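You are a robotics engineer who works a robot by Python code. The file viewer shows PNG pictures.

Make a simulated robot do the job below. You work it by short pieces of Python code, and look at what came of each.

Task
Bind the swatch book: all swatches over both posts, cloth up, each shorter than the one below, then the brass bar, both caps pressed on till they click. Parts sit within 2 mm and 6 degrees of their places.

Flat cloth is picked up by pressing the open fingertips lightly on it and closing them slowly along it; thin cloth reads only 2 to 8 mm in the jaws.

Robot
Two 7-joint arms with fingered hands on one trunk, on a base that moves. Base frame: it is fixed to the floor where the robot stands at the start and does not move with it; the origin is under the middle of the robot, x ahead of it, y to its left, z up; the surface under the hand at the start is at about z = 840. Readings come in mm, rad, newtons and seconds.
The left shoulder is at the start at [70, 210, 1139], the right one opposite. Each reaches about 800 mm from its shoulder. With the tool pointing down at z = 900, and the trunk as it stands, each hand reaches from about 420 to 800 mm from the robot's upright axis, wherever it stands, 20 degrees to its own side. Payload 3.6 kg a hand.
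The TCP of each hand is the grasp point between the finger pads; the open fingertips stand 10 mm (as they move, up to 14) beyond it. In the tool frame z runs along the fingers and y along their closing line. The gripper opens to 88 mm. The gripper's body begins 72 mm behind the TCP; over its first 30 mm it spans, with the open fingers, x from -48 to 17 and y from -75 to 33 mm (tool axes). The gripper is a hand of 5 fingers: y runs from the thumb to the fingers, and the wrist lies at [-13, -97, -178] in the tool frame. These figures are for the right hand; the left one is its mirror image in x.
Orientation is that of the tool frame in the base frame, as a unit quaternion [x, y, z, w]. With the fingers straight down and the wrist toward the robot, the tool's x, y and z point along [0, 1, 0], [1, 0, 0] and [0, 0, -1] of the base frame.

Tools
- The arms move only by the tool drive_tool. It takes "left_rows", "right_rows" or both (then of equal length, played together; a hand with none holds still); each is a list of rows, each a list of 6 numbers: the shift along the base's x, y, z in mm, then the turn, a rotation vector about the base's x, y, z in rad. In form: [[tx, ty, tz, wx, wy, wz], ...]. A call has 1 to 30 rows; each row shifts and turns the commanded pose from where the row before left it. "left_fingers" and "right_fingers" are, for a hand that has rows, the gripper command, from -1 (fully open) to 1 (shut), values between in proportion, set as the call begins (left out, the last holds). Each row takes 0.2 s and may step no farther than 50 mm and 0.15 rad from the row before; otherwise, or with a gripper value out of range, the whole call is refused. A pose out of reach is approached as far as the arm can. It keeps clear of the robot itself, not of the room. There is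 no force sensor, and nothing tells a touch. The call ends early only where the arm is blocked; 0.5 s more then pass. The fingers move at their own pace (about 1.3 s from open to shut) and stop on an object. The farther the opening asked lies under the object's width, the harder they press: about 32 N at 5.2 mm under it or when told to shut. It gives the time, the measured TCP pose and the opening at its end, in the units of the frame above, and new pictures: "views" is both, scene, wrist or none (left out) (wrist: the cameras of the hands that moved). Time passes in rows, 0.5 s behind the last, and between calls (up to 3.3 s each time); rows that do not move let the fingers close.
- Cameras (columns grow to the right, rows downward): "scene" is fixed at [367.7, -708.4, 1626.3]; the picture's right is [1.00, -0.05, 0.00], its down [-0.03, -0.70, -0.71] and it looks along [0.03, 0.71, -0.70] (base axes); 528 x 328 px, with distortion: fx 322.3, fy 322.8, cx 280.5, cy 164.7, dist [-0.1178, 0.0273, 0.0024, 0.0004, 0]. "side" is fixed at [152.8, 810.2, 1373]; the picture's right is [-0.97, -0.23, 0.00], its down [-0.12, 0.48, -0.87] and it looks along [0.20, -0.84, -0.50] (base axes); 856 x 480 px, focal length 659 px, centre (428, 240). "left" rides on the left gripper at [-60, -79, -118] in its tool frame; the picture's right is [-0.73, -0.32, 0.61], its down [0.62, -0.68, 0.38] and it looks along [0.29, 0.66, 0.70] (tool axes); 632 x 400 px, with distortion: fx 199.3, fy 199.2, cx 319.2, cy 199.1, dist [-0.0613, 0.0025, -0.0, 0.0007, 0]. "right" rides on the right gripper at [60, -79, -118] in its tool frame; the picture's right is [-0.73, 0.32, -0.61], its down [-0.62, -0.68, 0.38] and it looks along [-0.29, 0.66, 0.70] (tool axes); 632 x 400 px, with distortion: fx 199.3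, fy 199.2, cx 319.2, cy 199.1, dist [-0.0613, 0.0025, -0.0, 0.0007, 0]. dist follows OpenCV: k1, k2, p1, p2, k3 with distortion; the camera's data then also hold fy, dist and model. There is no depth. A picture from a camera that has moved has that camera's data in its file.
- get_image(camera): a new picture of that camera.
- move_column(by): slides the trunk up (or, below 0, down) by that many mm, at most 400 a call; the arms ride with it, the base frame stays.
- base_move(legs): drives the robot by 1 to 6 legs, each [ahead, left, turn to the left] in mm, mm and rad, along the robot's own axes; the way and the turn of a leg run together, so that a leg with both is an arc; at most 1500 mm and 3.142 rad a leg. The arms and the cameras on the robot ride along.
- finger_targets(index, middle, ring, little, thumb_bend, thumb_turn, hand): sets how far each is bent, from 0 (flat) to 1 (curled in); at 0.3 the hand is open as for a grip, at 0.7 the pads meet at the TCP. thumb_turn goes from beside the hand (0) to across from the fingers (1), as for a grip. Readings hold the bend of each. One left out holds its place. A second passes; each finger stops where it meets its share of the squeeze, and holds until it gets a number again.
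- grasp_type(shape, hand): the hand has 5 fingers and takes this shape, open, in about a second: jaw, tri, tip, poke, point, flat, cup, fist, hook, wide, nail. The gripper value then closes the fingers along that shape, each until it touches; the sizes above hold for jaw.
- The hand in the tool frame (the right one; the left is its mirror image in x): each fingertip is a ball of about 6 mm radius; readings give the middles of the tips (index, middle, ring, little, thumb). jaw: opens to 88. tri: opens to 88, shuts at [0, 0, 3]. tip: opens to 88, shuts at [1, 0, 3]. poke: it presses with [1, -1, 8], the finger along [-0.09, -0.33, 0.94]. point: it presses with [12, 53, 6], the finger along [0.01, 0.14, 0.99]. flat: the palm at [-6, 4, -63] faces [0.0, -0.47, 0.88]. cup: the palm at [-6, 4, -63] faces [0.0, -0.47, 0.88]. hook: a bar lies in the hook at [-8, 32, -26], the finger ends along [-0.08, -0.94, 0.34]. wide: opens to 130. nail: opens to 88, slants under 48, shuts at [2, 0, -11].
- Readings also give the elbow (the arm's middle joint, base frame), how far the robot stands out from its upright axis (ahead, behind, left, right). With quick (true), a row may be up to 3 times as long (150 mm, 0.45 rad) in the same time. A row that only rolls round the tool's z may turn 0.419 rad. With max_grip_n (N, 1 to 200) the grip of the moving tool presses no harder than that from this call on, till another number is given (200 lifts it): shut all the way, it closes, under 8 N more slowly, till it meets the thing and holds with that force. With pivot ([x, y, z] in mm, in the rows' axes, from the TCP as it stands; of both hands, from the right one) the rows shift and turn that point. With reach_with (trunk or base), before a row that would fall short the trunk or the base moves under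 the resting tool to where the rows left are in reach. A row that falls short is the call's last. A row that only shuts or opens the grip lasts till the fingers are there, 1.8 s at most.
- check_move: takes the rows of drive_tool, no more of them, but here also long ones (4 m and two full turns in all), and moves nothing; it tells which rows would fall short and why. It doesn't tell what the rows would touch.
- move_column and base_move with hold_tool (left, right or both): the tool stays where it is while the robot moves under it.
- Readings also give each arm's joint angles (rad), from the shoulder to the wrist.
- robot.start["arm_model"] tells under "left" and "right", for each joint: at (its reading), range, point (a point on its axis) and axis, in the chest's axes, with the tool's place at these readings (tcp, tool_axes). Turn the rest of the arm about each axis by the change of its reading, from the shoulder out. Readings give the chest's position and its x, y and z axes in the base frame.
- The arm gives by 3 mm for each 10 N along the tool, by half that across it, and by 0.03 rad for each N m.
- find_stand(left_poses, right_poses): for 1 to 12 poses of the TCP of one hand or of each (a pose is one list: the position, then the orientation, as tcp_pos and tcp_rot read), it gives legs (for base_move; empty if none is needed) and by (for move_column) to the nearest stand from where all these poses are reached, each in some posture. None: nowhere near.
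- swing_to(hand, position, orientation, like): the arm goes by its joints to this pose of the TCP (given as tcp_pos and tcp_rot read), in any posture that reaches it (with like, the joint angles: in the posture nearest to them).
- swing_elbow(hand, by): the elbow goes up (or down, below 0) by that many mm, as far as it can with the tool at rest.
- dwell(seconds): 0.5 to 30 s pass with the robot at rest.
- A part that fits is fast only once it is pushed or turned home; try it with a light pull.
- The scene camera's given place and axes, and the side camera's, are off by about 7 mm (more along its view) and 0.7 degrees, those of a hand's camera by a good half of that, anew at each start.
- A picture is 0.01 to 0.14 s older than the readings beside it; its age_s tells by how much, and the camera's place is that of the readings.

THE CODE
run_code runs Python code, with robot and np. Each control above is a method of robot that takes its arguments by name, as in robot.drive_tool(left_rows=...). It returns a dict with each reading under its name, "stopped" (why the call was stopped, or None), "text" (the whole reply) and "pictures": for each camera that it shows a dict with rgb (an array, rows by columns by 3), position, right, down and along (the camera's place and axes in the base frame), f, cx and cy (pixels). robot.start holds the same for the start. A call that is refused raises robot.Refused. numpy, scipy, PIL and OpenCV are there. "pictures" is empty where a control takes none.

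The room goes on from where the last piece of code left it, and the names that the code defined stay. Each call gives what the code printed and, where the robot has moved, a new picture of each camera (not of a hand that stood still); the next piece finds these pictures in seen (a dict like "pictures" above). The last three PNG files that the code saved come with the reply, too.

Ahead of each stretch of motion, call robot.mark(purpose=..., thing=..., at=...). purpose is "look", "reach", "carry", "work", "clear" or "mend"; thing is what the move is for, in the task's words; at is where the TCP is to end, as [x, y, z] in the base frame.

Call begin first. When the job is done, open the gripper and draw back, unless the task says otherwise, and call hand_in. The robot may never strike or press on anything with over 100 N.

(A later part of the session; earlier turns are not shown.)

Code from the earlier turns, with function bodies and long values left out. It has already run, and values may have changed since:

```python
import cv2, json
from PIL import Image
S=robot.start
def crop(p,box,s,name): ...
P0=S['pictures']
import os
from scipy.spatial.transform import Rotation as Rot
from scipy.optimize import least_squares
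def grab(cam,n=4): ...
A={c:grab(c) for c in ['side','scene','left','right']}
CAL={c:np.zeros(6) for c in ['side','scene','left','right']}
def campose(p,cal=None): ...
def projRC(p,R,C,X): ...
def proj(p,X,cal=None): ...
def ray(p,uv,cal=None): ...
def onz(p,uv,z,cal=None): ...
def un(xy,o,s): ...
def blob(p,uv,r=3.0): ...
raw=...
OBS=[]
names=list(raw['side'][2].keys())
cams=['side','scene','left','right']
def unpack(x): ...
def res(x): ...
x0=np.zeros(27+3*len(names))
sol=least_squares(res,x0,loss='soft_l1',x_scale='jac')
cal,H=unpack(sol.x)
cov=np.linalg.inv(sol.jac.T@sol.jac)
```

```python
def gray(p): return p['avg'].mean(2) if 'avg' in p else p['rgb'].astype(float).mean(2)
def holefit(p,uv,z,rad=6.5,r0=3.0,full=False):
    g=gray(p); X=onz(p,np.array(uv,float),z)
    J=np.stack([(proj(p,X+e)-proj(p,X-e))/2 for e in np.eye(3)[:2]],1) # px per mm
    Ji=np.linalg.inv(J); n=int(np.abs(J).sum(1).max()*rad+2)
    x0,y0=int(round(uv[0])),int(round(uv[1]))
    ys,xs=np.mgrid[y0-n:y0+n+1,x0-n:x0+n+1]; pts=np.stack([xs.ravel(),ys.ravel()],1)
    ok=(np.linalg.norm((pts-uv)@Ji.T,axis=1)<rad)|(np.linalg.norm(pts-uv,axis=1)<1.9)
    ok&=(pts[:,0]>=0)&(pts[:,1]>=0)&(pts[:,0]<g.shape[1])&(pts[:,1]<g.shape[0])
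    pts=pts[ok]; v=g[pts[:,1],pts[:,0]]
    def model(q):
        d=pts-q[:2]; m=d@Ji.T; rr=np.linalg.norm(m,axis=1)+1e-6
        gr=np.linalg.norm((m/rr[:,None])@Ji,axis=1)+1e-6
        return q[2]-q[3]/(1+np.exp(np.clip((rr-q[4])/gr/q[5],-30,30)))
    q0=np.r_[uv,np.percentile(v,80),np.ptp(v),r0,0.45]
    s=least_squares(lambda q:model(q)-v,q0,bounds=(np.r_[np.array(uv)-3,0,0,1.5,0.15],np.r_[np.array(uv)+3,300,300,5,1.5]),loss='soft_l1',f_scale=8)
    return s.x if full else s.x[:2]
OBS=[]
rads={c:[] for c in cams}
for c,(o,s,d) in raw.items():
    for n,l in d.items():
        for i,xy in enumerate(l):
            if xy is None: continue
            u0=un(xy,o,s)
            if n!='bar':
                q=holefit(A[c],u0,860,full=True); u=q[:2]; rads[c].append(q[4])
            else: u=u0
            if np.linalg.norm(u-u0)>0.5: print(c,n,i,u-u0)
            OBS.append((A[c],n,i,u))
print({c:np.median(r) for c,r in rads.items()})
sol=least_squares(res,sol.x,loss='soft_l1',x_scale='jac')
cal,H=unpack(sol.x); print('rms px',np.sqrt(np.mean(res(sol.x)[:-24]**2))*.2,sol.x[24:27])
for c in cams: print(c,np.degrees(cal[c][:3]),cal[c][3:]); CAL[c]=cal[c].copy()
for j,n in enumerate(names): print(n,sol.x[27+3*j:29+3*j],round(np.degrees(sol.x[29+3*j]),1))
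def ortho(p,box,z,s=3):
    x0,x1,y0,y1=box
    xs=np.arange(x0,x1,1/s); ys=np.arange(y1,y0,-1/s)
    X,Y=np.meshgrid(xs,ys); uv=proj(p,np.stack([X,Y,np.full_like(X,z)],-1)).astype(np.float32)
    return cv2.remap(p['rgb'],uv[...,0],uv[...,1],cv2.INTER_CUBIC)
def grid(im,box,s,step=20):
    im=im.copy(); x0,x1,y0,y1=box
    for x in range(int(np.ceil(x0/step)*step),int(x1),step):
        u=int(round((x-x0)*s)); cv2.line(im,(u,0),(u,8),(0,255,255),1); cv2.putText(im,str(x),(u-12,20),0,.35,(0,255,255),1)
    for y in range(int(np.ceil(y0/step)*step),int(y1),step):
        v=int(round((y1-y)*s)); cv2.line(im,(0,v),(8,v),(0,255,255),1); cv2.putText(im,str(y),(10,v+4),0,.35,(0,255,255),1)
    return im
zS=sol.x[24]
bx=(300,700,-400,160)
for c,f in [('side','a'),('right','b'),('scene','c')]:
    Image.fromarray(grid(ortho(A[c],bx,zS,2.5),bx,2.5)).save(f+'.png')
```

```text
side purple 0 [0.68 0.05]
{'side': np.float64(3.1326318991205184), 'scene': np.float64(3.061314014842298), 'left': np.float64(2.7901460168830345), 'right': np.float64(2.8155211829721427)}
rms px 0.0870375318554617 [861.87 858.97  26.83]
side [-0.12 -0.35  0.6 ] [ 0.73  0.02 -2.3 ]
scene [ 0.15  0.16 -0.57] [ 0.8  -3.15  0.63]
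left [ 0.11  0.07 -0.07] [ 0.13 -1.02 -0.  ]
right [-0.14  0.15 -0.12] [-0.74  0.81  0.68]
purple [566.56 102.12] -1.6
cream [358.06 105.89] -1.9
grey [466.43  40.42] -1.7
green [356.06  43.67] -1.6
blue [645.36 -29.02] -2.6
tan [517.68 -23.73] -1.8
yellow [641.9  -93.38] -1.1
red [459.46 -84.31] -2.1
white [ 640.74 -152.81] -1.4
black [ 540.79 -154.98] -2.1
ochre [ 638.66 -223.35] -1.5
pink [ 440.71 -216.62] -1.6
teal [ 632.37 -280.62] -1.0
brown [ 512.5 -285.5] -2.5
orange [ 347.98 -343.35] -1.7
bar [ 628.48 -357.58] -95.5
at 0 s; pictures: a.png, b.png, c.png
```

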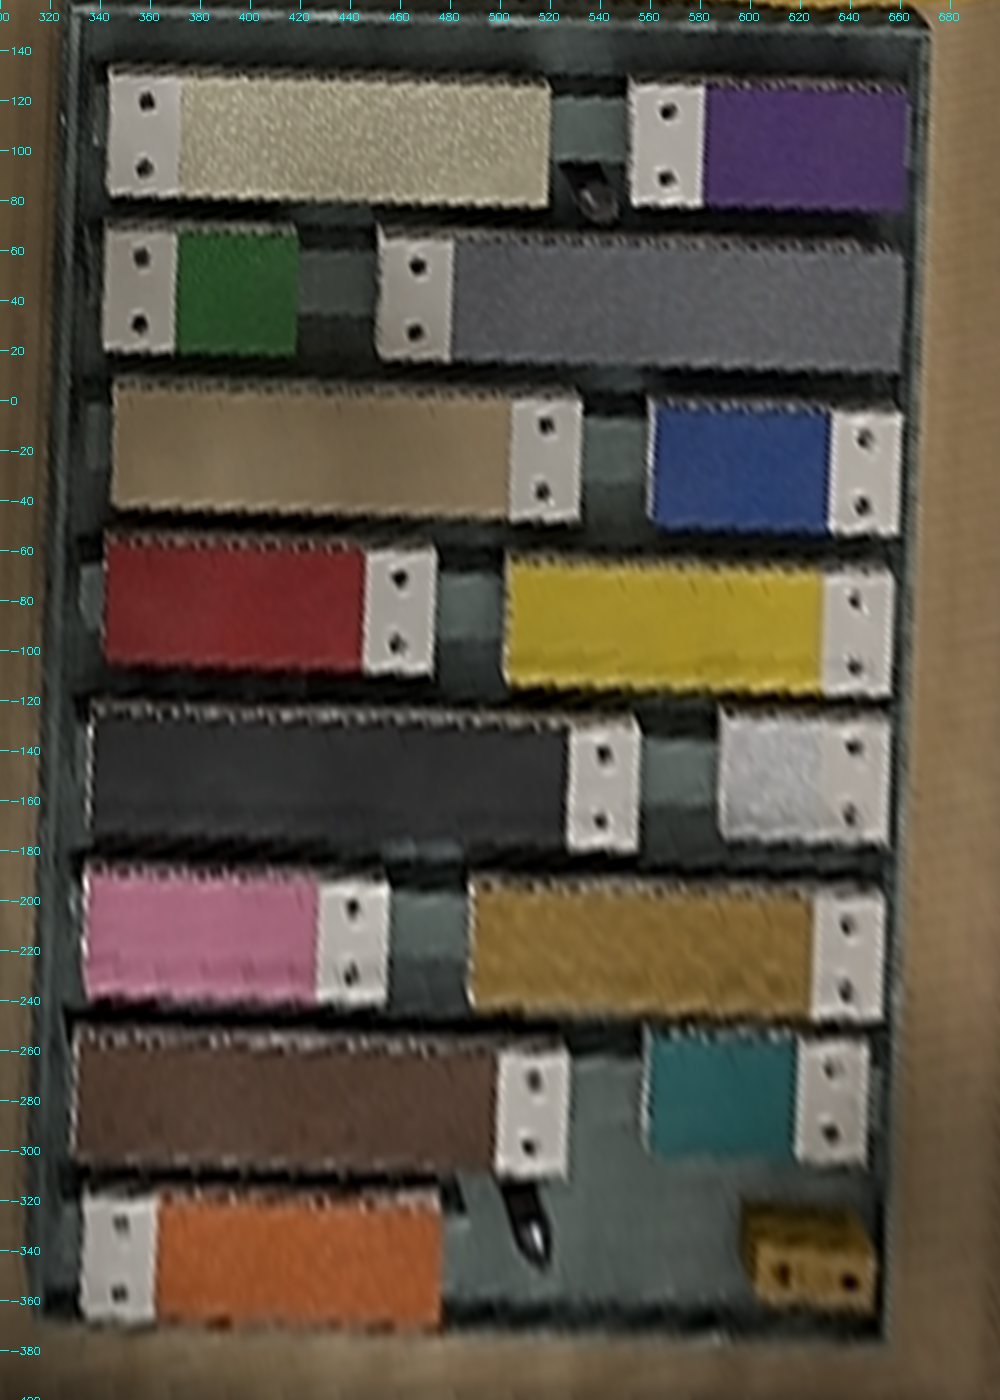

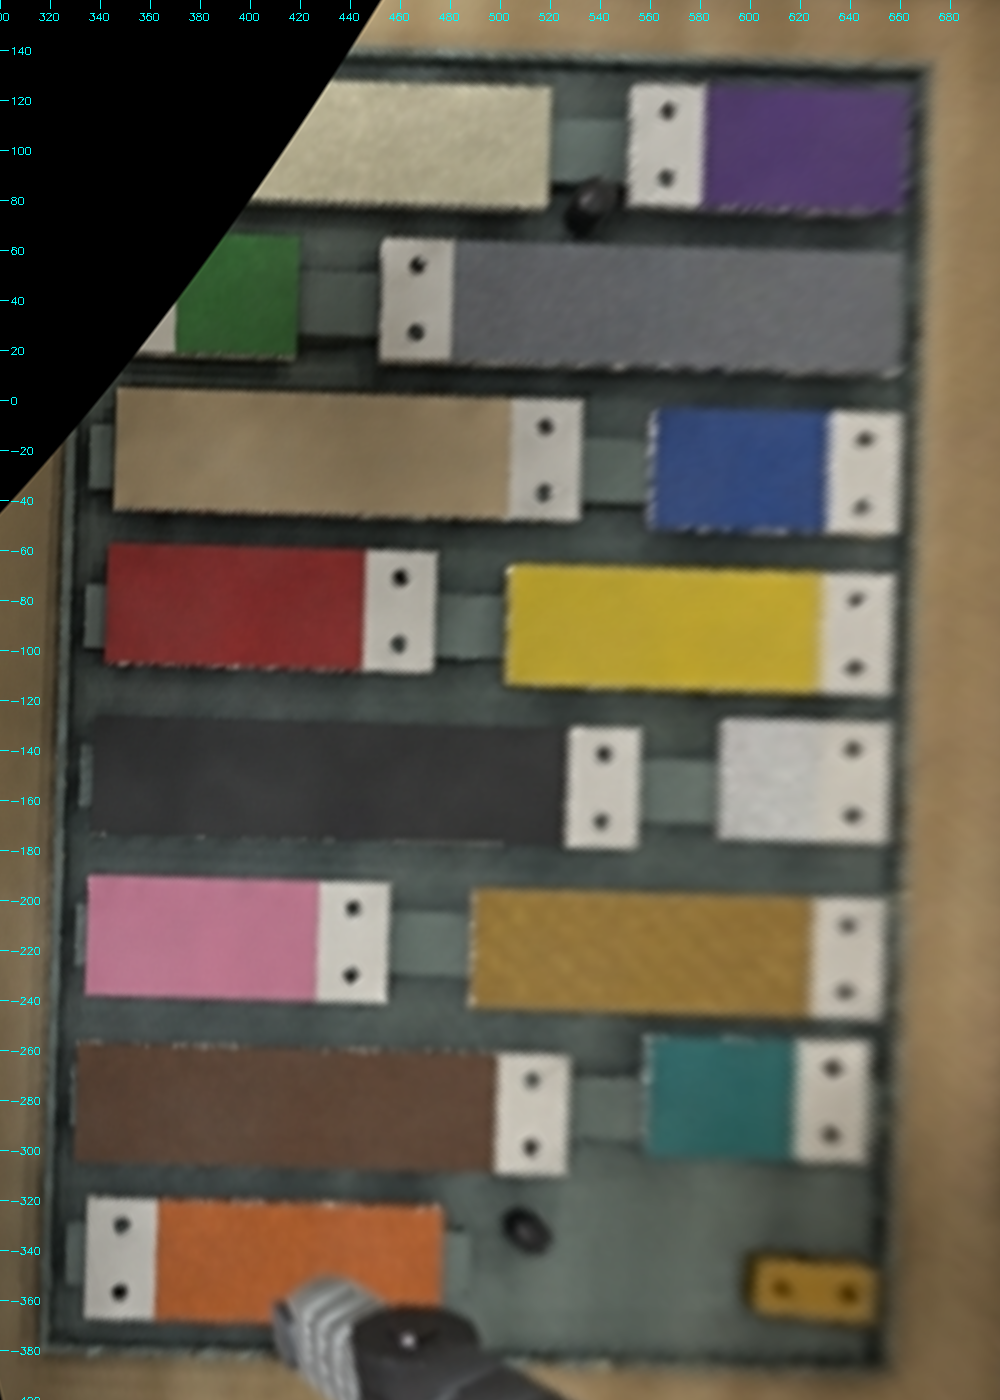

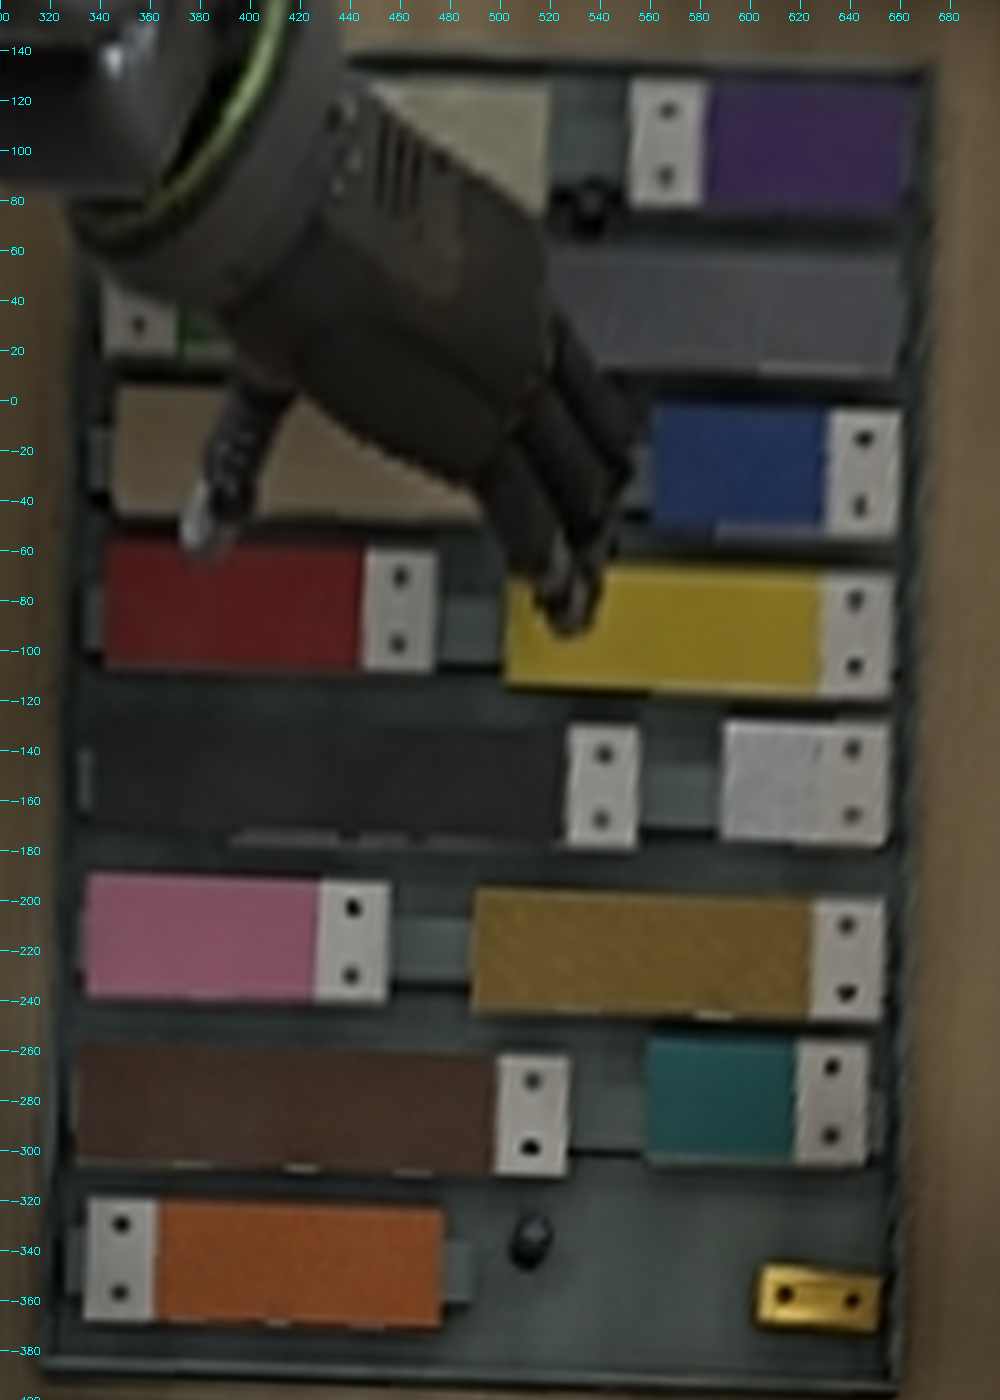

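```python
crop(A['scene'],(260,98,310,142),20,'a.png')
crop(A['left'],(320,345,420,400),12,'b.png')
def tri(obs):
    M=np.zeros((3,3)); b=np.zeros(3)
    for p,uv in obs:
        C,v=ray(p,np.array(uv,float)); Q=(np.eye(3)-np.outer(v,v)); w=(p['f']/np.linalg.norm(C-[500,0,860]))**2
        M+=w*Q; b+=w*Q@C
    X=np.linalg.solve(M,b)
    return X,[float(np.round(np.linalg.norm(proj(p,X)-uv),2)) for p,uv in obs]
sd=A['side']
for z in (855,858,861):
    print(z,[onz(sd,un(q,(270,310),14),z) for q in [(362,1090),(500,868)]],[onz(sd,un(q,(240,300),5),z) for q in [(92,530),(277,250),(1386,434),(1320,762)]])
ims=[]
def cr(p,X,hw,s):
    u=proj(p,np.array(X,float)); x0,y0=int(u[0]-hw),int(u[1]-hw)
    im=cv2.copyMakeBorder(p['rgb'],200,200,200,200,cv2.BORDER_CONSTANT)
    return cv2.resize(im[y0+200:y0+200+2*hw,x0+200:x0+200+2*hw],None,fx=s,fy=s,interpolation=cv2.INTER_CUBIC),(x0,y0)
rows=[]
for X in [(535,78,856),(512,-332,856),(628,-357,856)]:
    r=[cr(A[c],X,18,10) for c in cams]; print([q[1] for q in r]); rows.append(np.hstack([q[0] for q in r]))
im=np.vstack(rows); im=(255*(im/255.)**.6).astype(np.uint8)
Image.fromarray(im).save('c.png')
```

```text
855 [array([436.97, 298.51, 855.  ]), array([436.49, 270.9 , 855.  ])] [array([465.61, 334.63, 855.  ]), array([464.45, 236.25, 855.  ]), array([191.87, 241.29, 855.  ]), array([193.32, 339.6 , 855.  ])]
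858 [array([435.32, 301.47, 858.  ]), array([434.85, 274.03, 858.  ])] [array([463.79, 337.38, 858.  ]), array([462.65, 239.58, 858.  ]), array([191.63, 244.59, 858.  ]), array([193.08, 342.33, 858.  ])]
861 [array([433.68, 304.44, 861.  ]), array([433.2 , 277.16, 861.  ])] [array([461.98, 340.14, 861.  ]), array([460.84, 242.91, 861.  ]), array([191.4 , 247.89, 861.  ]), array([192.83, 345.06, 861.  ])]
[(275, 255), (299, 145), (436, 237), (78, 81)]
[(371, 145), (309, 258), (733, 46), (264, 236)]
[(319, 136), (356, 265), (620, 14), (293, 200)]
at 0 s; pictures: a.png, b.png, c.png
```

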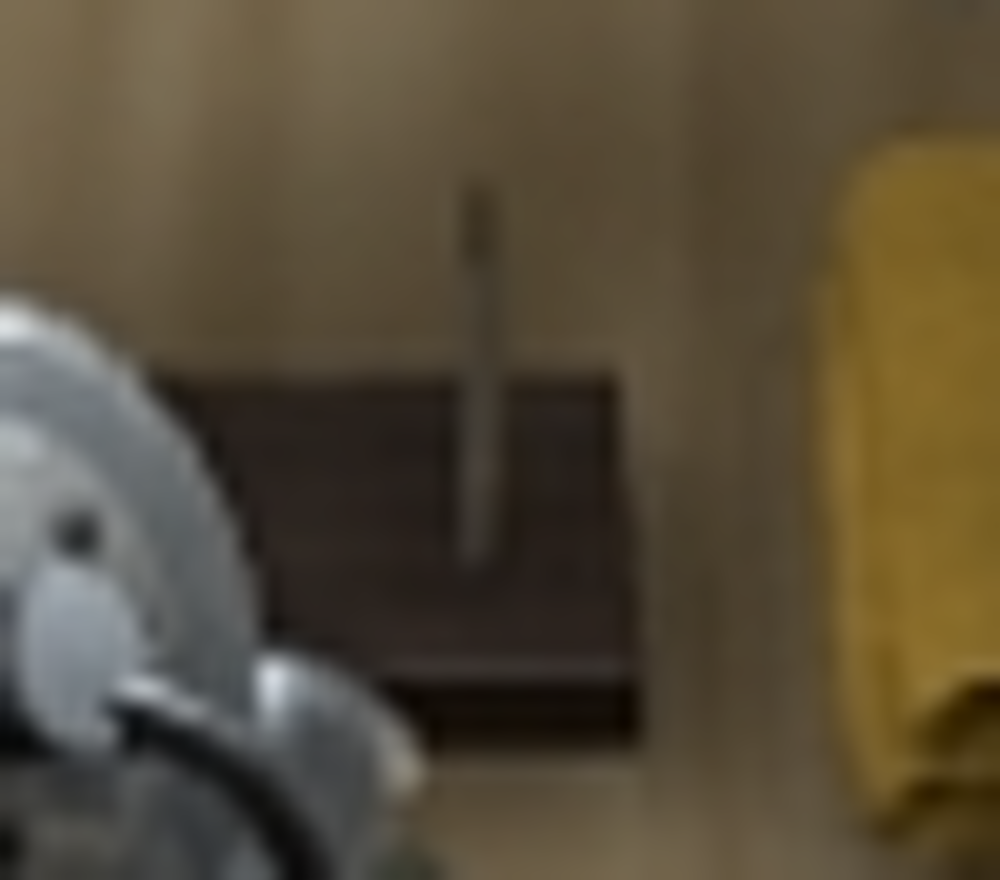

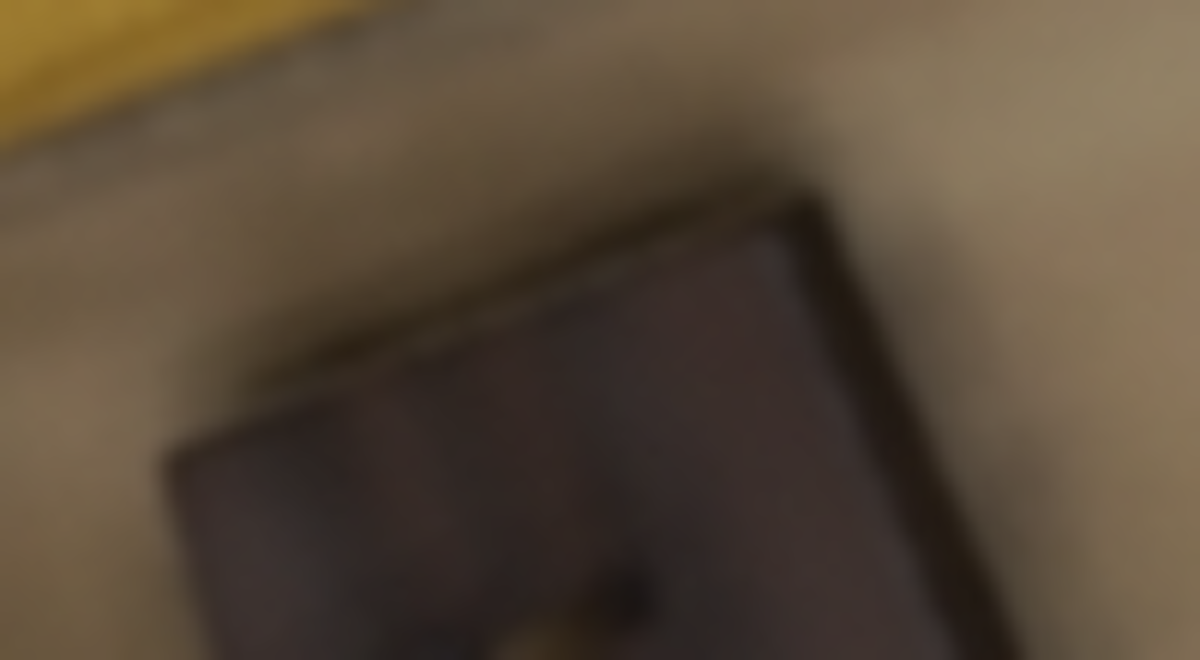

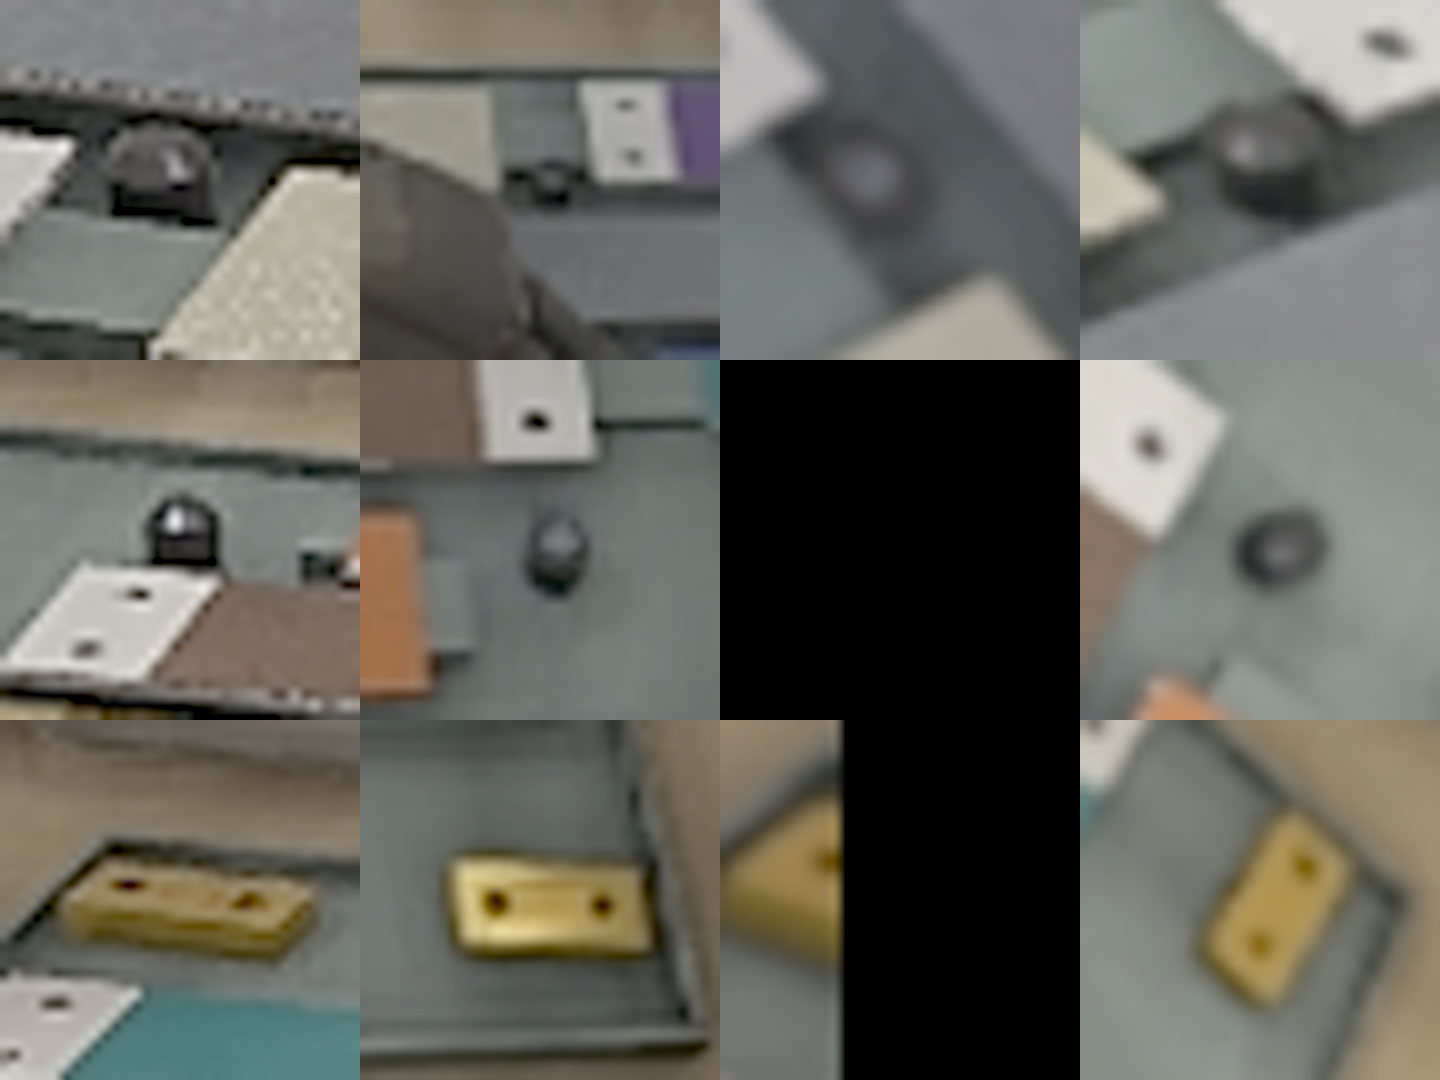

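```python
sc,lf,rt=A['scene'],A['left'],A['right']
S5=lambda q:(sd,un(q,(240,300),5)); S14=lambda q:(sd,un(q,(270,310),14)); C20=lambda q:(sc,un(q,(260,98),20)); L12=lambda q:(lf,un(q,(320,345),12))
S4=lambda q:(sd,un(q,(160,130),4)); C6=lambda q:(sc,un(q,(230,90),6)); R4=lambda q:(rt,un(q,(0,40),4)); L4=lambda q:(lf,un(q,(320,0),4))
print('board +x+y',tri([S5((90,528)),C20((617,372)),L12((160,455))]))
print('board +x-y',tri([S5((274,248)),C20((640,665)),L12((785,225))]))
print('board +x-y bottom',tri([C20((640,748)),L12((820,190))]))
print('post b base',tri([S14((500,868)),L12((620,595))]))
print('post a tip',tri([S14((262,372)),C20((478,178))]))
print('tray corner +x+y',tri([S4((90,625)),C6((745,372)),R4((563,52)),L4((218,848))]))
print('tray corner +x-y',tri([S4((680,72)),C6((965,1237)),R4((1303,710))]))
print('tray corner -x-y',tri([S4((1330,133)),C6((125,1250)),R4((1015,1368))]))
def CC(i,j,q,o): return (A[cams[j]],un((q[0]-360*j,q[1]-360*i),o,10))
print('cap1 top',tri([CC(0,0,(160,145),(275,255)),CC(0,2,(872,178),(436,237)),CC(0,3,(1268,135),(78,81))]))
print('cap2 top',tri([CC(1,0,(182,503),(371,145)),CC(1,1,(558,530),(309,258)),CC(1,3,(1292,540),(264,236))]))
print('rib corner (orange rib +x,-y)',tri([CC(1,1,(475,648),(309,258))]+[CC(1,0,(300,545),(371,145))]))
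for X in [(435.3,301.5),(434.85,274)]:
    for z in (915,920,925): print(z,(proj(sd,[X[0],X[1],z])-[270,310]+.5)*14-.5,end=' ')
    print()
# vertical extent: board bottom corner
for z in (838,840,842,844): print(z,(proj(sd,[193,342.3,z])-[240,300]+.5)*5-.5,(proj(sd,[463.8,337.4,z])-[240,300]+.5)*5-.5)
crop(sc,(0,0,528,328),3,'a.png')
crop(sd,(0,0,856,480),2,'b.png')
```

```text
board +x+y (array([460.21, 343.37, 865.08]), [0.05, 0.29, 0.24])
board +x-y (array([458.23, 246.61, 865.38]), [0.98, 0.68, 1.33])
board +x-y bottom (array([458.25, 246.71, 848.3 ]), [0.02, 0.02])
post b base (array([430.18, 283.46, 866.98]), [0.23, 0.3])
post a tip (array([430.28, 308.79, 937.62]), [0.33, 0.41])
tray corner +x+y (array([677.  , 139.6 , 853.71]), [1.11, 0.24, 0.03, 0.91])
tray corner +x-y (array([ 659.65, -391.3 ,  854.45]), [0.31, 1.08, 0.34])
tray corner -x-y (array([ 316.09, -382.21,  854.98]), [0.29, 0.78, 1.03])
cap1 top (array([537.5 ,  80.54, 864.5 ]), [0.31, 0.69, 0.93])
cap2 top (array([ 511.97, -331.97,  866.63]), [0.16, 0.3, 0.49])
rib corner (orange rib +x,-y) (array([ 494.09, -353.89,  850.06]), [1.49, 0.43])
915 [279.44 537.71] 920 [271.88 487.14] 925 [264.25 436.21] 
915 [425.29 323.78] 920 [418.45 274.06] 925 [411.56 224.  ] 
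838 [1315.95  831.15] [104.66 596.69]
840 [1316.39  824.32] [103.4  590.11]
842 [1316.83  817.47] [102.14 583.51]
844 [1317.27  810.61] [100.88 576.89]
at 0 s; pictures: a.png, b.png
```

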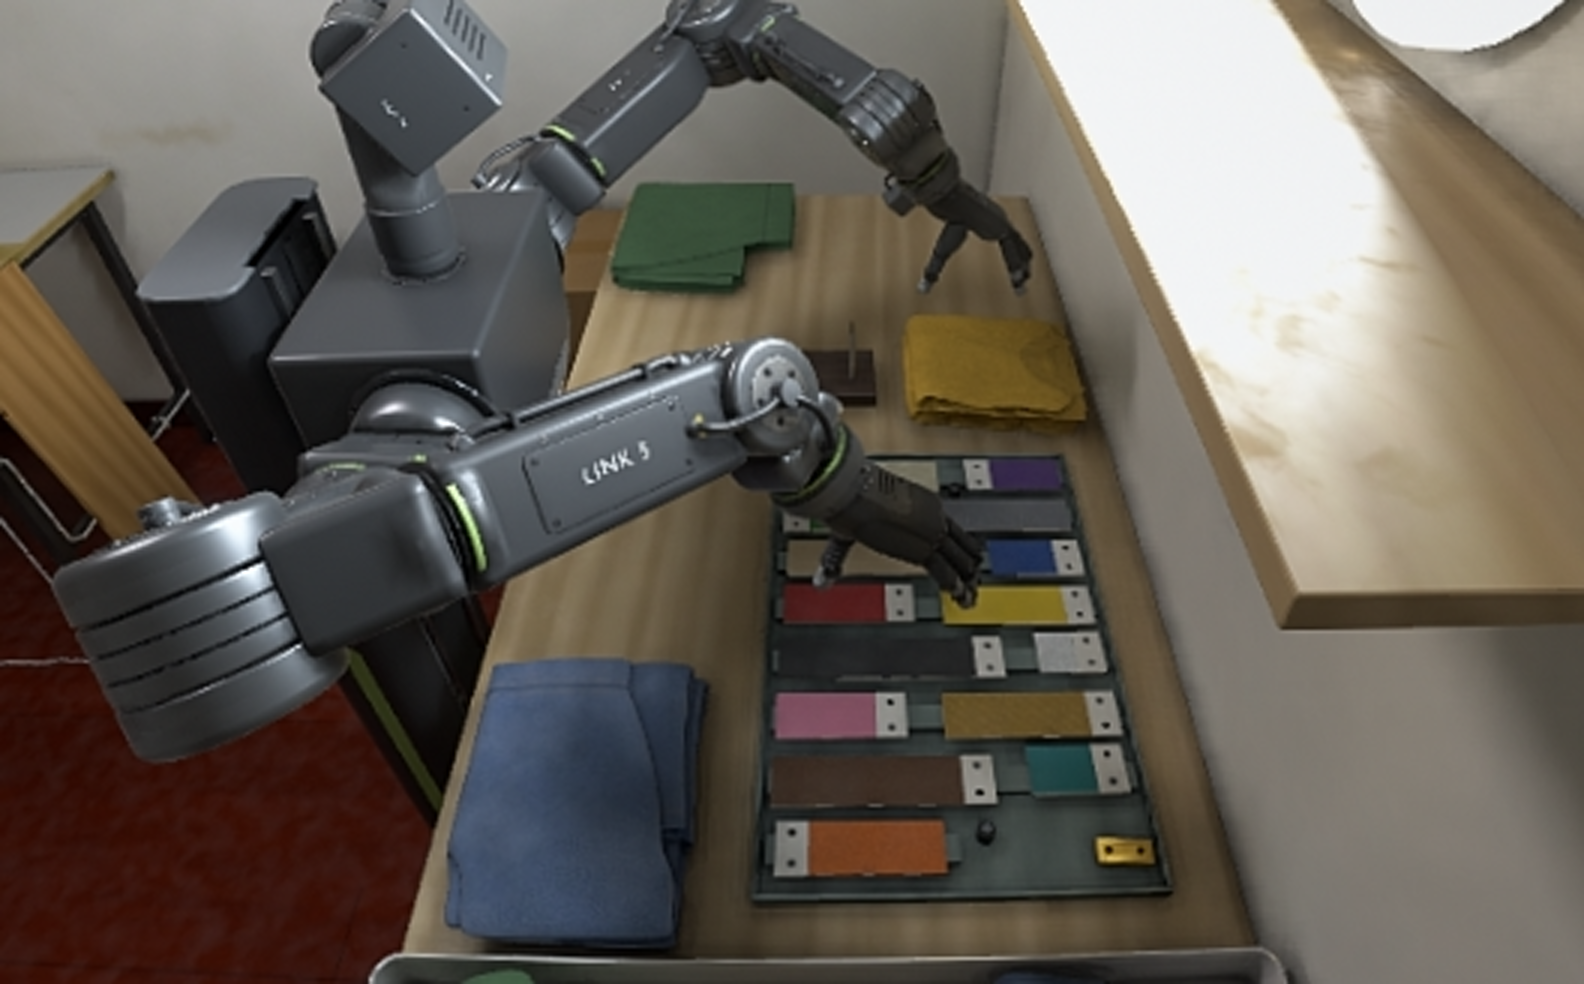

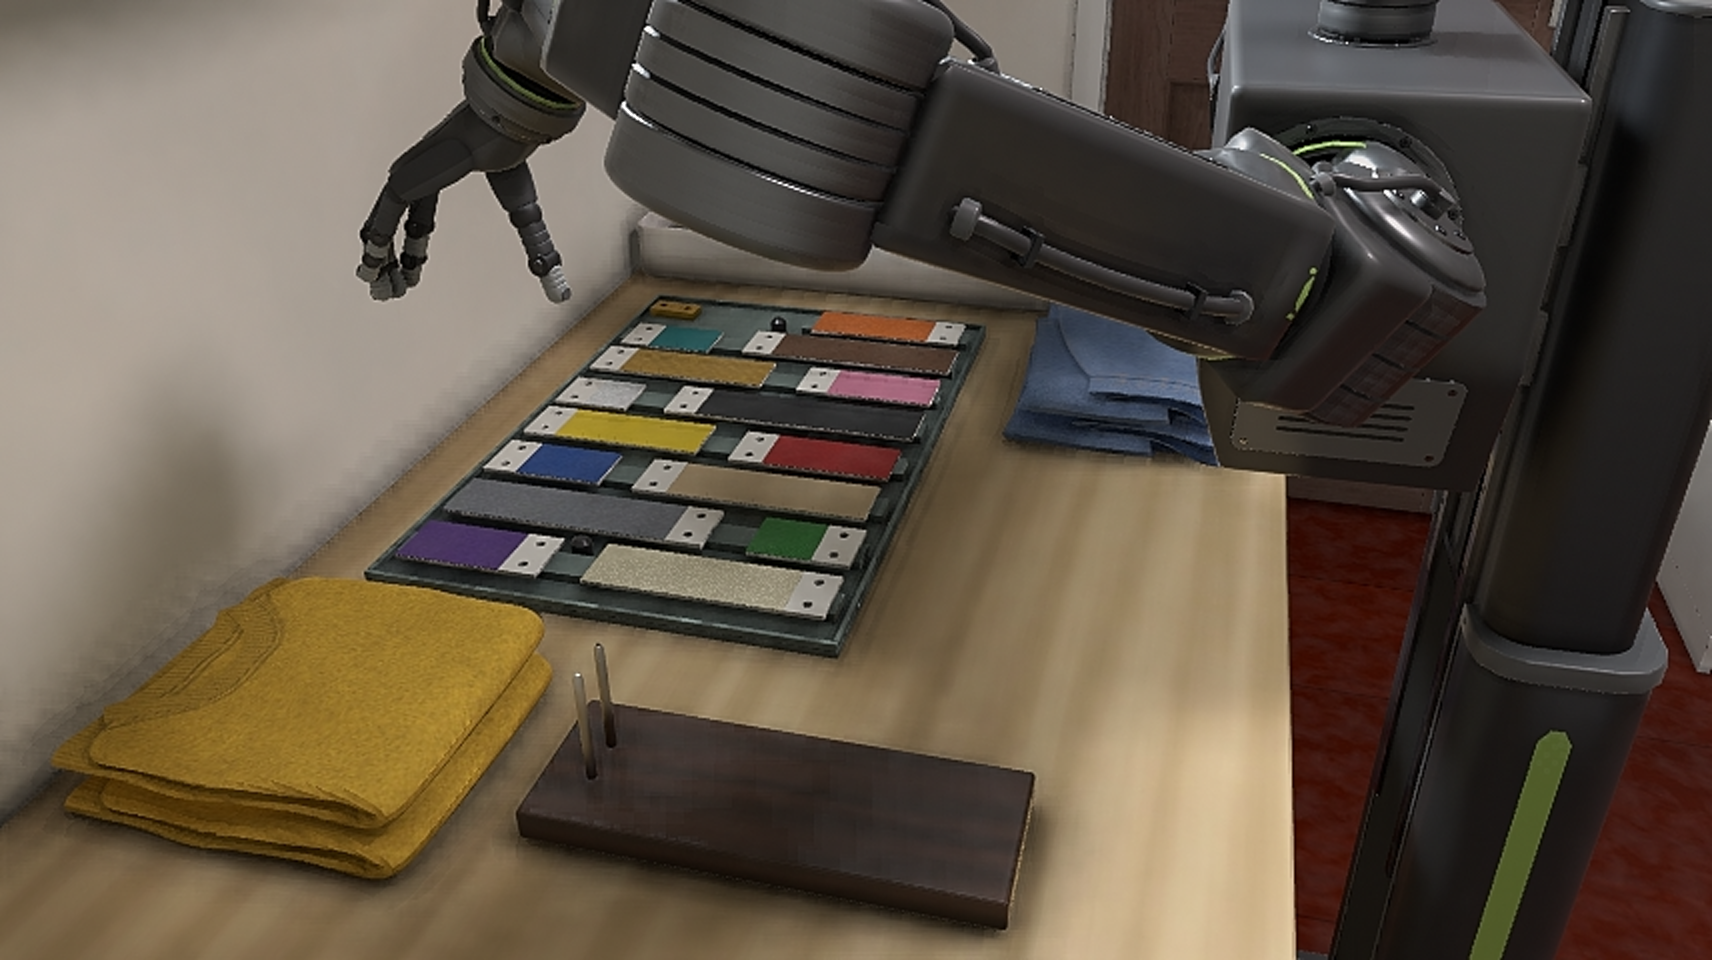

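```python
U3=lambda q:un(q,(0,0),3)
w=[onz(sc,U3(q),845) for q in [(1027,200),(1130,520),(1255,945)]]; print('wall',w)
print('wall side',[onz(sd,un(q,(0,0),2),845) for q in [(635,280),(330,540),(10,825)]])
def onx(p,uv,x):
    C,v=ray(p,uv); return C+v*(x-C[0])/v[0]
xw=np.mean([q[0] for q in w])
print('shelf back',[onx(sc,U3(q),xw) for q in [(1310,5),(1450,125),(1580,240)]])
for z in (1300,1350,1400): print(z,[onz(sc,U3(q),z) for q in [(1012,0),(1297,593)]])
print('table edge',[onz(sc,U3(q),845) for q in [(600,290),(405,950)]], 'basket',[onz(sc,U3(q),930) for q in [(390,955),(1270,950)]])
print('jeans',[onz(sc,U3(q),890) for q in [(495,662),(700,668),(675,935)]])
print('shirt',tri([(sd,un((535,610),(0,0),2)),(sc,U3((915,392)))]))
AM=S['arm_model']; CH0=np.array(S['chest position']); CHR=np.array(S['chest axes']).T
def fk(h,q,dz=0,pts=False):
    m=AM[h]; R=np.eye(3); t=np.zeros(3); P=[]; Z=[]
    for i in range(7):
        a=np.array(m['axis'][i]); a=a/np.linalg.norm(a); p=np.array(m['point'][i])
        P.append(R@p+t); Z.append(R@a)
        Ri=Rot.from_rotvec(a*(q[i]-m['at'][i])).as_matrix()
        t=R@(p-Ri@p)+t; R=R@Ri
    tc=R@np.array(m['tcp'])+t; Rt=R@np.array(m['tool_axes']).T
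    o=CH0+[0,0,dz]
    if pts: return CHR@tc+o,CHR@Rt,np.array(P)@CHR.T+o,np.array(Z)@CHR.T
    return CHR@tc+o,CHR@Rt
def RY(deg): # tool down, closing line turned by deg from +x
    return Rot.from_euler('z',deg,degrees=True).as_matrix()@np.array([[0,1,0],[1,0,0],[0,0,-1.]]).T
def ik(h,p,R,q0,dz=0,it=60,center=0.0):
    lo,hi=np.array(AM[h]['range']).T; q=np.array(q0,float)
    for k in range(it):
        t,Rt,P,Z=fk(h,q,dz,True)
        e=np.r_[(p-t)/300,Rot.from_matrix(R@Rt.T).as_rotvec()]
        J=np.vstack([np.cross(Z,t-P).T/300,Z.T])
        Ji=J.T@np.linalg.inv(J@J.T+1e-3*np.eye(6))
        s=(q-(lo+hi)/2)/((hi-lo)/2)
        dq=Ji@e+(np.eye(7)-Ji@J)@(-center*s**5)
        q=np.clip(q+dq*min(1,.4/(np.abs(dq).max()+1e-9)),lo,hi)
        if np.linalg.norm(e)<1e-4 and np.abs(dq).max()<2e-3: break
    t,Rt,P,Z=fk(h,q,dz,True)
    return q,np.linalg.norm(p-t)+300*np.linalg.norm(Rot.from_matrix(R@Rt.T).as_rotvec()),np.min(np.minimum(q-lo,hi-q)),P[3]
print(fk('right',S['right_joint angles'])[0],fk('left',S['left_joint angles'])[0])
tests=[('right',(450,-152,868),90),('right',(400,-85,868),90),('right',(615,-28,868),90),('right',(610,-280,868),90),('right',(400,-345,868),-90),('right',(360,296,875),90),('right',(360,296,960),90),('right',(410,296,960),90),
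('left',(556,38,868),-90),('left',(607,101,868),-90),('left',(381,43,868),-90),('left',(360,296,875),90),('left',(360,296,960),90),('left',(410,296,960),90),('right',(628,-357,865),0),('right',(430,296,960),90)]
for dz in (0,100,180,260):
    print('dz',dz)
    for h,p,y in tests:
        q=np.array(S[h+'_joint angles']); p0=np.array(S[h+'_tcp_pos'])+[0,0,dz]
        for s in np.linspace(.1,1,10):
            q,e,m,el=ik(h,p0+(np.array(p)-p0)*s,RY(y*s),q,dz,it=25 if s<1 else 100,center=.3)
        print(h,p,y,'err %.1f margin %.2f'%(e,m),q,el.round())
```

```text
y([735.74,  38.75, 845.  ]), array([ 722.12, -440.01,  845.  ])]
wall side [array([ 711.35, -450.89,  845.  ]), array([737.3 ,  94.57, 845.  ]), array([743.93, 397.94, 845.  ])]
shelf back [array([ 738.51,   -2.91, 1422.93]), array([ 738.51, -204.38, 1420.1 ]), array([ 738.51, -330.82, 1419.2 ])]
1300 [array([ 604.78,  397.28, 1300.  ]), array([ 588.53, -441.94, 1300.  ])]
1350 [array([ 568.79,  229.18, 1350.  ]), array([ 555.02, -482.15, 1350.  ])]
1400 [array([ 532.81,   61.08, 1400.  ]), array([ 521.5 , -522.36, 1400.  ])]
table edge [array([ 65.86, 538.08, 845.  ]), array([  35.3 , -418.32,  845.  ])] basket [array([  61.29, -453.17,  930.  ]), array([ 693.77, -473.31,  930.  ])]
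jeans [array([  71.97, -167.33,  890.  ]), array([ 265.75, -178.9 ,  890.  ]), array([ 260.2 , -425.06,  890.  ])]
shirt (array([505.47, 212.41, 898.94]), [0.69, 1.02])
[ 428.43 -260.73 1099.89] [ 545.11  148.39 1084.5 ]
dz 0
right (450, -152, 868) 90 err 32.7 margin 0.00 [-1.15  2.32  0.75  1.85  2.43 -0.6  -1.22] [ 282. -422. 1211.]
right (400, -85, 868) 90 err 15.7 margin 0.00 [-1.15  2.44  0.75  2.06  2.17 -0.39 -0.82] [ 303. -395. 1220.]
right (615, -28, 868) 90 err 339.2 margin 0.00 [-1.15  2.57  1.06  1.17  2.56 -0.82 -1.24] [ 323. -357. 1237.]
right (610, -280, 868) 90 err 265.4 margin 0.00 [-1.15  2.45  0.93  0.94  2.7  -1.18 -1.71] [ 306. -387. 1226.]
right (400, -345, 868) -90 err 0.3 margin 0.11 [-0.89  2.46  0.32  2.16  1.38 -1.28  2.83] [ 276. -398. 1271.]
right (360, 296, 875) 90 err 588.6 margin 0.00 [-1.15  2.57  1.1   1.93  1.   -0.42  0.96] [ 322. -356. 1238.]
right (360, 296, 960) 90 err 538.5 margin 0.00 [-1.15  2.57  1.2   1.88  1.45 -0.47  0.61] [ 322. -355. 1241.]
right (410, 296, 960) 90 err 546.7 margin 0.00 [-1.15  2.57  1.18  1.74  1.69 -0.45  0.3 ] [ 322. -355. 1240.]
left (556, 38, 868) -90 err 0.1 margin 0.34 [ 1.3   0.47 -1.43  1.29  1.83 -1.08 -0.91] [ 346.  324. 1067.]
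left (607, 101, 868) -90 err 0.1 margin 0.20 [ 1.33  0.44 -1.41  0.95  1.96 -1.21 -1.2 ] [ 352.  313. 1075.]
left (381, 43, 868) -90 err 0.0 margin 0.40 [ 1.24  0.81 -1.52  2.11  1.49 -0.91 -0.34] [ 289.  413. 1066.]
left (360, 296, 875) 90 err 56.7 margin 0.00 [ 2.14  0.77 -2.57  2.32  1.37 -1.41  3.  ] [ 278.  411. 1244.]
left (360, 296, 960) 90 err 93.2 margin 0.00 [ 2.5   0.73 -2.57  2.38  1.62 -1.41  2.84] [ 232.  402. 1316.]
left (410, 296, 960) 90 err 65.9 margin 0.00 [ 2.42  0.67 -2.57  2.18  1.63 -1.41  2.73] [ 254.  387. 1311.]
right (628, -357, 865) 0 err 0.2 margin 0.00 [-1.15  2.41  0.46  1.38  1.62 -0.3   0.73] [ 296. -407. 1213.]
right (430, 296, 960) 90 err 552.7 margin 0.00 [-1.15  2.57  1.18  1.69  1.78 -0.46  0.18] [ 322. -355. 1240.]
dz 100
right (450, -152, 868) 90 err 212.3 margin 0.00 [-1.15  2.38  0.72  1.78  2.48 -0.43 -1.39] [ 293. -409. 1315.]
right (400, -85, 868) 90 err 139.8 margin 0.00 [-1.15  2.57  0.52  1.93  0.02  0.13  1.28] [ 322. -366. 1324.]
right (615, -28, 868) 90 err 451.3 margin 0.00 [-1.15  2.57  1.    1.22  2.59 -0.65 -1.34] [ 323. -358. 1335.]
right (610, -280, 868) 90 err 396.4 margin 0.00 [-1.15  2.44  0.88  0.99  2.76 -1.02 -1.83] [ 304. -392. 1324.]
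right (400, -345, 868) -90 err 75.4 margin 0.00 [-1.15  2.48  0.39  2.    1.2  -1.21  2.97] [ 308. -390. 1317.]
right (360, 296, 875) 90 err 674.3 margin 0.00 [-1.15  2.57  0.99  1.96  0.49 -0.47  1.36] [ 323. -358. 1335.]
right (360, 296, 960) 90 err 599.7 margin 0.00 [-1.15  2.57  1.08  1.93  0.91 -0.42  1.03] [ 323. -357. 1337.]
right (410, 296, 960) 90 err 604.7 margin 0.00 [-1.15  2.57  1.06  1.8   1.18 -0.34  0.71] [ 323. -357. 1337.]
left (556, 38, 868) -90 err 0.0 margin 0.38 [ 1.08  0.38 -1.34  1.1   1.72 -1.03 -1.08] [ 333.  298. 1107.]
left (607, 101, 868) -90 err 0.1 margin 0.23 [ 1.13  0.29 -1.26  0.68  1.83 -1.18 -1.41] [ 346.  272. 1120.]
left (381, 43, 868) -90 err 0.0 margin 0.56 [ 0.93  0.75 -1.45  1.95  1.31 -0.85 -0.5 ] [ 267.  399. 1097.]
left (360, 296, 875) 90 err 92.0 margin 0.00 [ 1.64  0.84 -2.35  2.16  1.07 -1.41  3.  ] [ 291.  423. 1234.]
left (360, 296, 960) 90 err 52.1 margin 0.00 [ 2.07  0.77 -2.56  2.31  1.32 -1.41  3.  ] [ 284.  412. 1328.]
left (410, 296, 960) 90 err 33.3 margin 0.00 [ 2.04  0.71 -2.52  2.12  1.37 -1.41  2.89] [ 297.  398. 1328.]
right (628, -357, 865) 0 err 202.4 margin 0.00 [-1.15  2.49  0.39  1.29  1.   -0.13  1.41] [ 310. -387. 1317.]
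right (430, 296, 960) 90 err 609.6 margin 0.00 [-1.15  2.57  1.05  1.75  1.32 -0.32  0.56] [ 323. -357. 1337.]
dz 180
right (450, -152, 868) 90 err 281.2 margin 0.00 [-1.15  2.57  0.44  1.64  0.32  0.33  0.84] [ 321. -368. 1403.]
right (400, -85, 868) 90 err 305.9 margin 0.00 [-1.15  2.57  0.55  1.86  0.52  0.06  0.67] [ 322. -365. 1405.]
right (615, -28, 868) 90 err 554.1 margin 0.00 [-1.15  2.57  0.96  1.26  2.6  -0.52 -1.43] [ 323. -358. 1414.]
right (610, -280, 868) 90 err 509.1 margin 0.00 [-1.15  2.42  0.86  1.03  2.81 -0.89 -1.94] [ 301. -396. 1402.]
right (400, -345, 868) -90 err 250.0 margin 0.00 [-1.15  2.52  0.43  1.9   1.08 -1.19  3.  ] [ 313. -381. 1399.]
right (360, 296, 875) 90 err 760.4 margin 0.00 [-1.15  2.57  0.91  1.99  0.19 -0.57  1.56] [ 323. -359. 1413.]
right (360, 296, 960) 90 err 669.4 margin 0.00 [-1.15  2.57  0.99  1.96  0.51 -0.47  1.34] [ 323. -358. 1415.]
right (410, 296, 960) 90 err 670.8 margin 0.00 [-1.15  2.57  0.98  1.83  0.67 -0.34  1.14] [ 323. -358. 1415.]
left (556, 38, 868) -90 err 0.1 margin 0.40 [ 0.93  0.23 -1.21  0.79  1.65 -1.01 -1.32] [ 321.  253. 1147.]
left (607, 101, 868) -90 err 19.9 margin 0.00 [ 1.09 -0.01 -0.96  0.03  1.64 -1.19 -1.83] [ 349.  183. 1193.]
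left (381, 43, 868) -90 err 0.0 margin 0.61 [ 0.72  0.67 -1.37  1.74  1.26 -0.8  -0.68] [ 244.  377. 1129.]
left (360, 296, 875) 90 err 96.1 margin 0.00 [ 1.25  0.83 -2.12  1.95  0.87 -1.41  2.98] [ 278.  420. 1234.]
left (360, 296, 960) 90 err 90.7 margin 0.00 [ 1.66  0.83 -2.37  2.17  1.08 -1.41  3.  ] [ 292.  423. 1320.]
left (410, 296, 960) 90 err 50.8 margin 0.00 [ 1.69  0.75 -2.37  1.99  1.16 -1.41  2.92] [ 309.  404. 1328.]
right (628, -357, 865) 0 err 371.9 margin 0.00 [-1.15  2.44  0.48  1.3   0.27 -0.19  2.05] [ 302. -398. 1395.]
right (430, 296, 960) 90 err 674.4 margin 0.00 [-1.15  2.57  0.97  1.78  0.76 -0.3   1.04] [ 323. -358. 1415.]
dz 260
right (450, -152, 868) 90 err 430.7 margin 0.00 [-1.15  2.57  0.41  1.57  0.71  0.33  0.41] [ 321. -368. 1482.]
right (400, -85, 868) 90 err 472.0 margin 0.00 [-1.15  2.57  0.61  1.83 -0.61 -0.05  1.68] [ 322. -364. 1486.]
right (615, -28, 868) 90 err 637.5 margin 0.00 [-1.15  2.57  0.57  1.16  0.44  0.47  0.92] [ 322. -365. 1485.]
right (610, -280, 868) 90 err 627.1 margin 0.00 [-1.15  2.4   0.85  1.08  2.86 -0.77 -2.05] [ 298. -401. 1480.]
right (400, -345, 868) -90 err 406.4 margin 0.00 [-1.15  2.54  0.46  1.83  0.98 -1.21  3.  ] [ 317. -374. 1482.]
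right (360, 296, 875) 90 err 860.2 margin 0.00 [-1.15  2.57  0.84  2.01 -0.03 -0.71  1.68] [ 323. -360. 1491.]
right (360, 296, 960) 90 err 754.6 margin 0.00 [-1.15  2.57  0.91  1.99  0.2  -0.57  1.55] [ 323. -359. 1493.]
right (410, 296, 960) 90 err 751.9 margin 0.00 [-1.15  2.57  0.91  1.85  0.26 -0.42  1.47] [ 323. -359. 1493.]
left (556, 38, 868) -90 err 26.2 margin 0.00 [ 0.93 -0.12 -0.9   0.03  1.58 -1.   -1.85] [ 322.  151. 1233.]
left (607, 101, 868) -90 err 79.0 margin 0.33 [ 0.85  0.14 -1.    0.43  1.59 -1.08 -1.68] [ 311.  228. 1209.]
left (381, 43, 868) -90 err 0.0 margin 0.67 [ 0.55  0.54 -1.28  1.46  1.28 -0.75 -0.95] [ 222.  343. 1167.]
left (360, 296, 875) 90 err 83.3 margin 0.00 [ 0.85  0.77 -1.8   1.68  0.64 -1.41  2.84] [ 244.  404. 1236.]
left (360, 296, 960) 90 err 96.2 margin 0.00 [ 1.28  0.83 -2.14  1.97  0.88 -1.41  2.98] [ 279.  420. 1319.]
left (410, 296, 960) 90 err 56.1 margin 0.00 [ 1.34  0.75 -2.16  1.79  0.97 -1.41  2.88] [ 301.  400. 1328.]
right (628, -357, 865) 0 err 534.6 margin 0.00 [-1.15  2.43  0.51  1.3  -0.17 -0.29  2.45] [ 299. -402. 1474.]
right (430, 296, 960) 90 err 753.9 margin 0.00 [-1.15  2.57  0.9   1.8   0.29 -0.36  1.43] [ 323. -359. 1493.]
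at 0 s; pictures: none, as the robot has not moved
```

```python
import time
rng=np.random.default_rng(0)
def best(h,p,y,dz,n=4):
    out=[]
    seeds=[np.array([1.2,.6,-1.4,1.7,1.5,-.9,1.1+np.radians(y)*.9]),np.array([.8,.9,-1.4,1.7,.8,-.9,1.1+np.radians(y)*.9])] if h=='left' else [np.array([1.2,.6,-1.4,1.7,1.5,-.9,1.1-np.radians(y)*.9]),np.array([.8,.9,-1.4,1.7,.8,-.9,1.1-np.radians(y)*.9])]
    for q0 in seeds:
        q,e,m,el=ik(h,np.array(p,float),RY(y),q0,dz,it=50,center=.3)
        out.append((e if e>1.5 else -m,q,el))
    return min(out,key=lambda o:o[0])
t0=time.time()
print(best('right',(450,-152,868),90,0))
for dz in (-100,0,100,200):
    print('left +90 dz',dz)
    for x in (300,360,410):
        print(x,[('%d: %.2f/%.2f'%(y,best('left',(x,y,885),90,dz)[0],best('left',(x,y,960),90,dz)[0])) for y in (296,350,400,450,500)])
print(time.time()-t0)
```

```text
(np.float64(-0.3830227787610674), array([ 1.2 ,  0.98, -1.4 ,  1.85,  1.81, -1.03, -0.86]), array([ 252.01, -450.24, 1074.12]))
left +90 dz -100
300 ['296: 148.01/157.99', '350: 419.46/491.36', '400: 5.00/644.41', '450: -0.08/-0.09', '500: -0.19/-0.13']
360 ['296: 102.94/137.94', '350: 207.36/245.81', '400: 380.56/444.61', '450: 375.10/550.69', '500: -0.23/-0.16']
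410 ['296: 78.72/118.99', '350: 143.73/190.02', '400: 182.28/243.26', '450: 286.84/330.42', '500: 284.61/390.48']
left +90 dz 0
300 ['296: 112.44/141.83', '350: 250.74/376.73', '400: 257.23/7.76', '450: -0.12/-0.08', '500: -0.22/-0.19']
360 ['296: 61.37/93.16', '350: 126.16/189.60', '400: 234.10/344.99', '450: 211.39/327.70', '500: 114.81/-0.24']
410 ['296: 28.13/65.86', '350: 81.09/125.01', '400: 139.00/166.89', '450: 164.86/257.79', '500: 137.82/245.87']
left +90 dz 100
300 ['296: 178.88/119.56', '350: 186.04/230.95', '400: 156.77/242.61', '450: 79.75/-0.13', '500: -0.02/-0.20']
360 ['296: 89.30/52.12', '350: 119.11/128.62', '400: 123.24/201.32', '450: 86.94/176.50', '500: 30.43/104.54']
410 ['296: 49.92/33.34', '350: 74.32/81.12', '400: 80.64/124.98', '450: 62.60/136.10', '500: 25.26/105.88']
left +90 dz 200
300 ['296: 164.47/183.07', '350: 131.37/171.44', '400: 77.85/132.84', '450: 12.06/60.86', '500: -0.12/-0.04']
360 ['296: 95.57/94.89', '350: 84.87/112.08', '400: 53.03/102.90', '450: 7.15/63.06', '500: -0.09/8.12']
410 ['296: 55.08/53.73', '350: 48.05/69.45', '400: 26.03/66.34', '450: -0.02/42.41', '500: -0.10/3.53']
10.598883867263794
at 0 s; pictures: none, as the robot has not moved
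```

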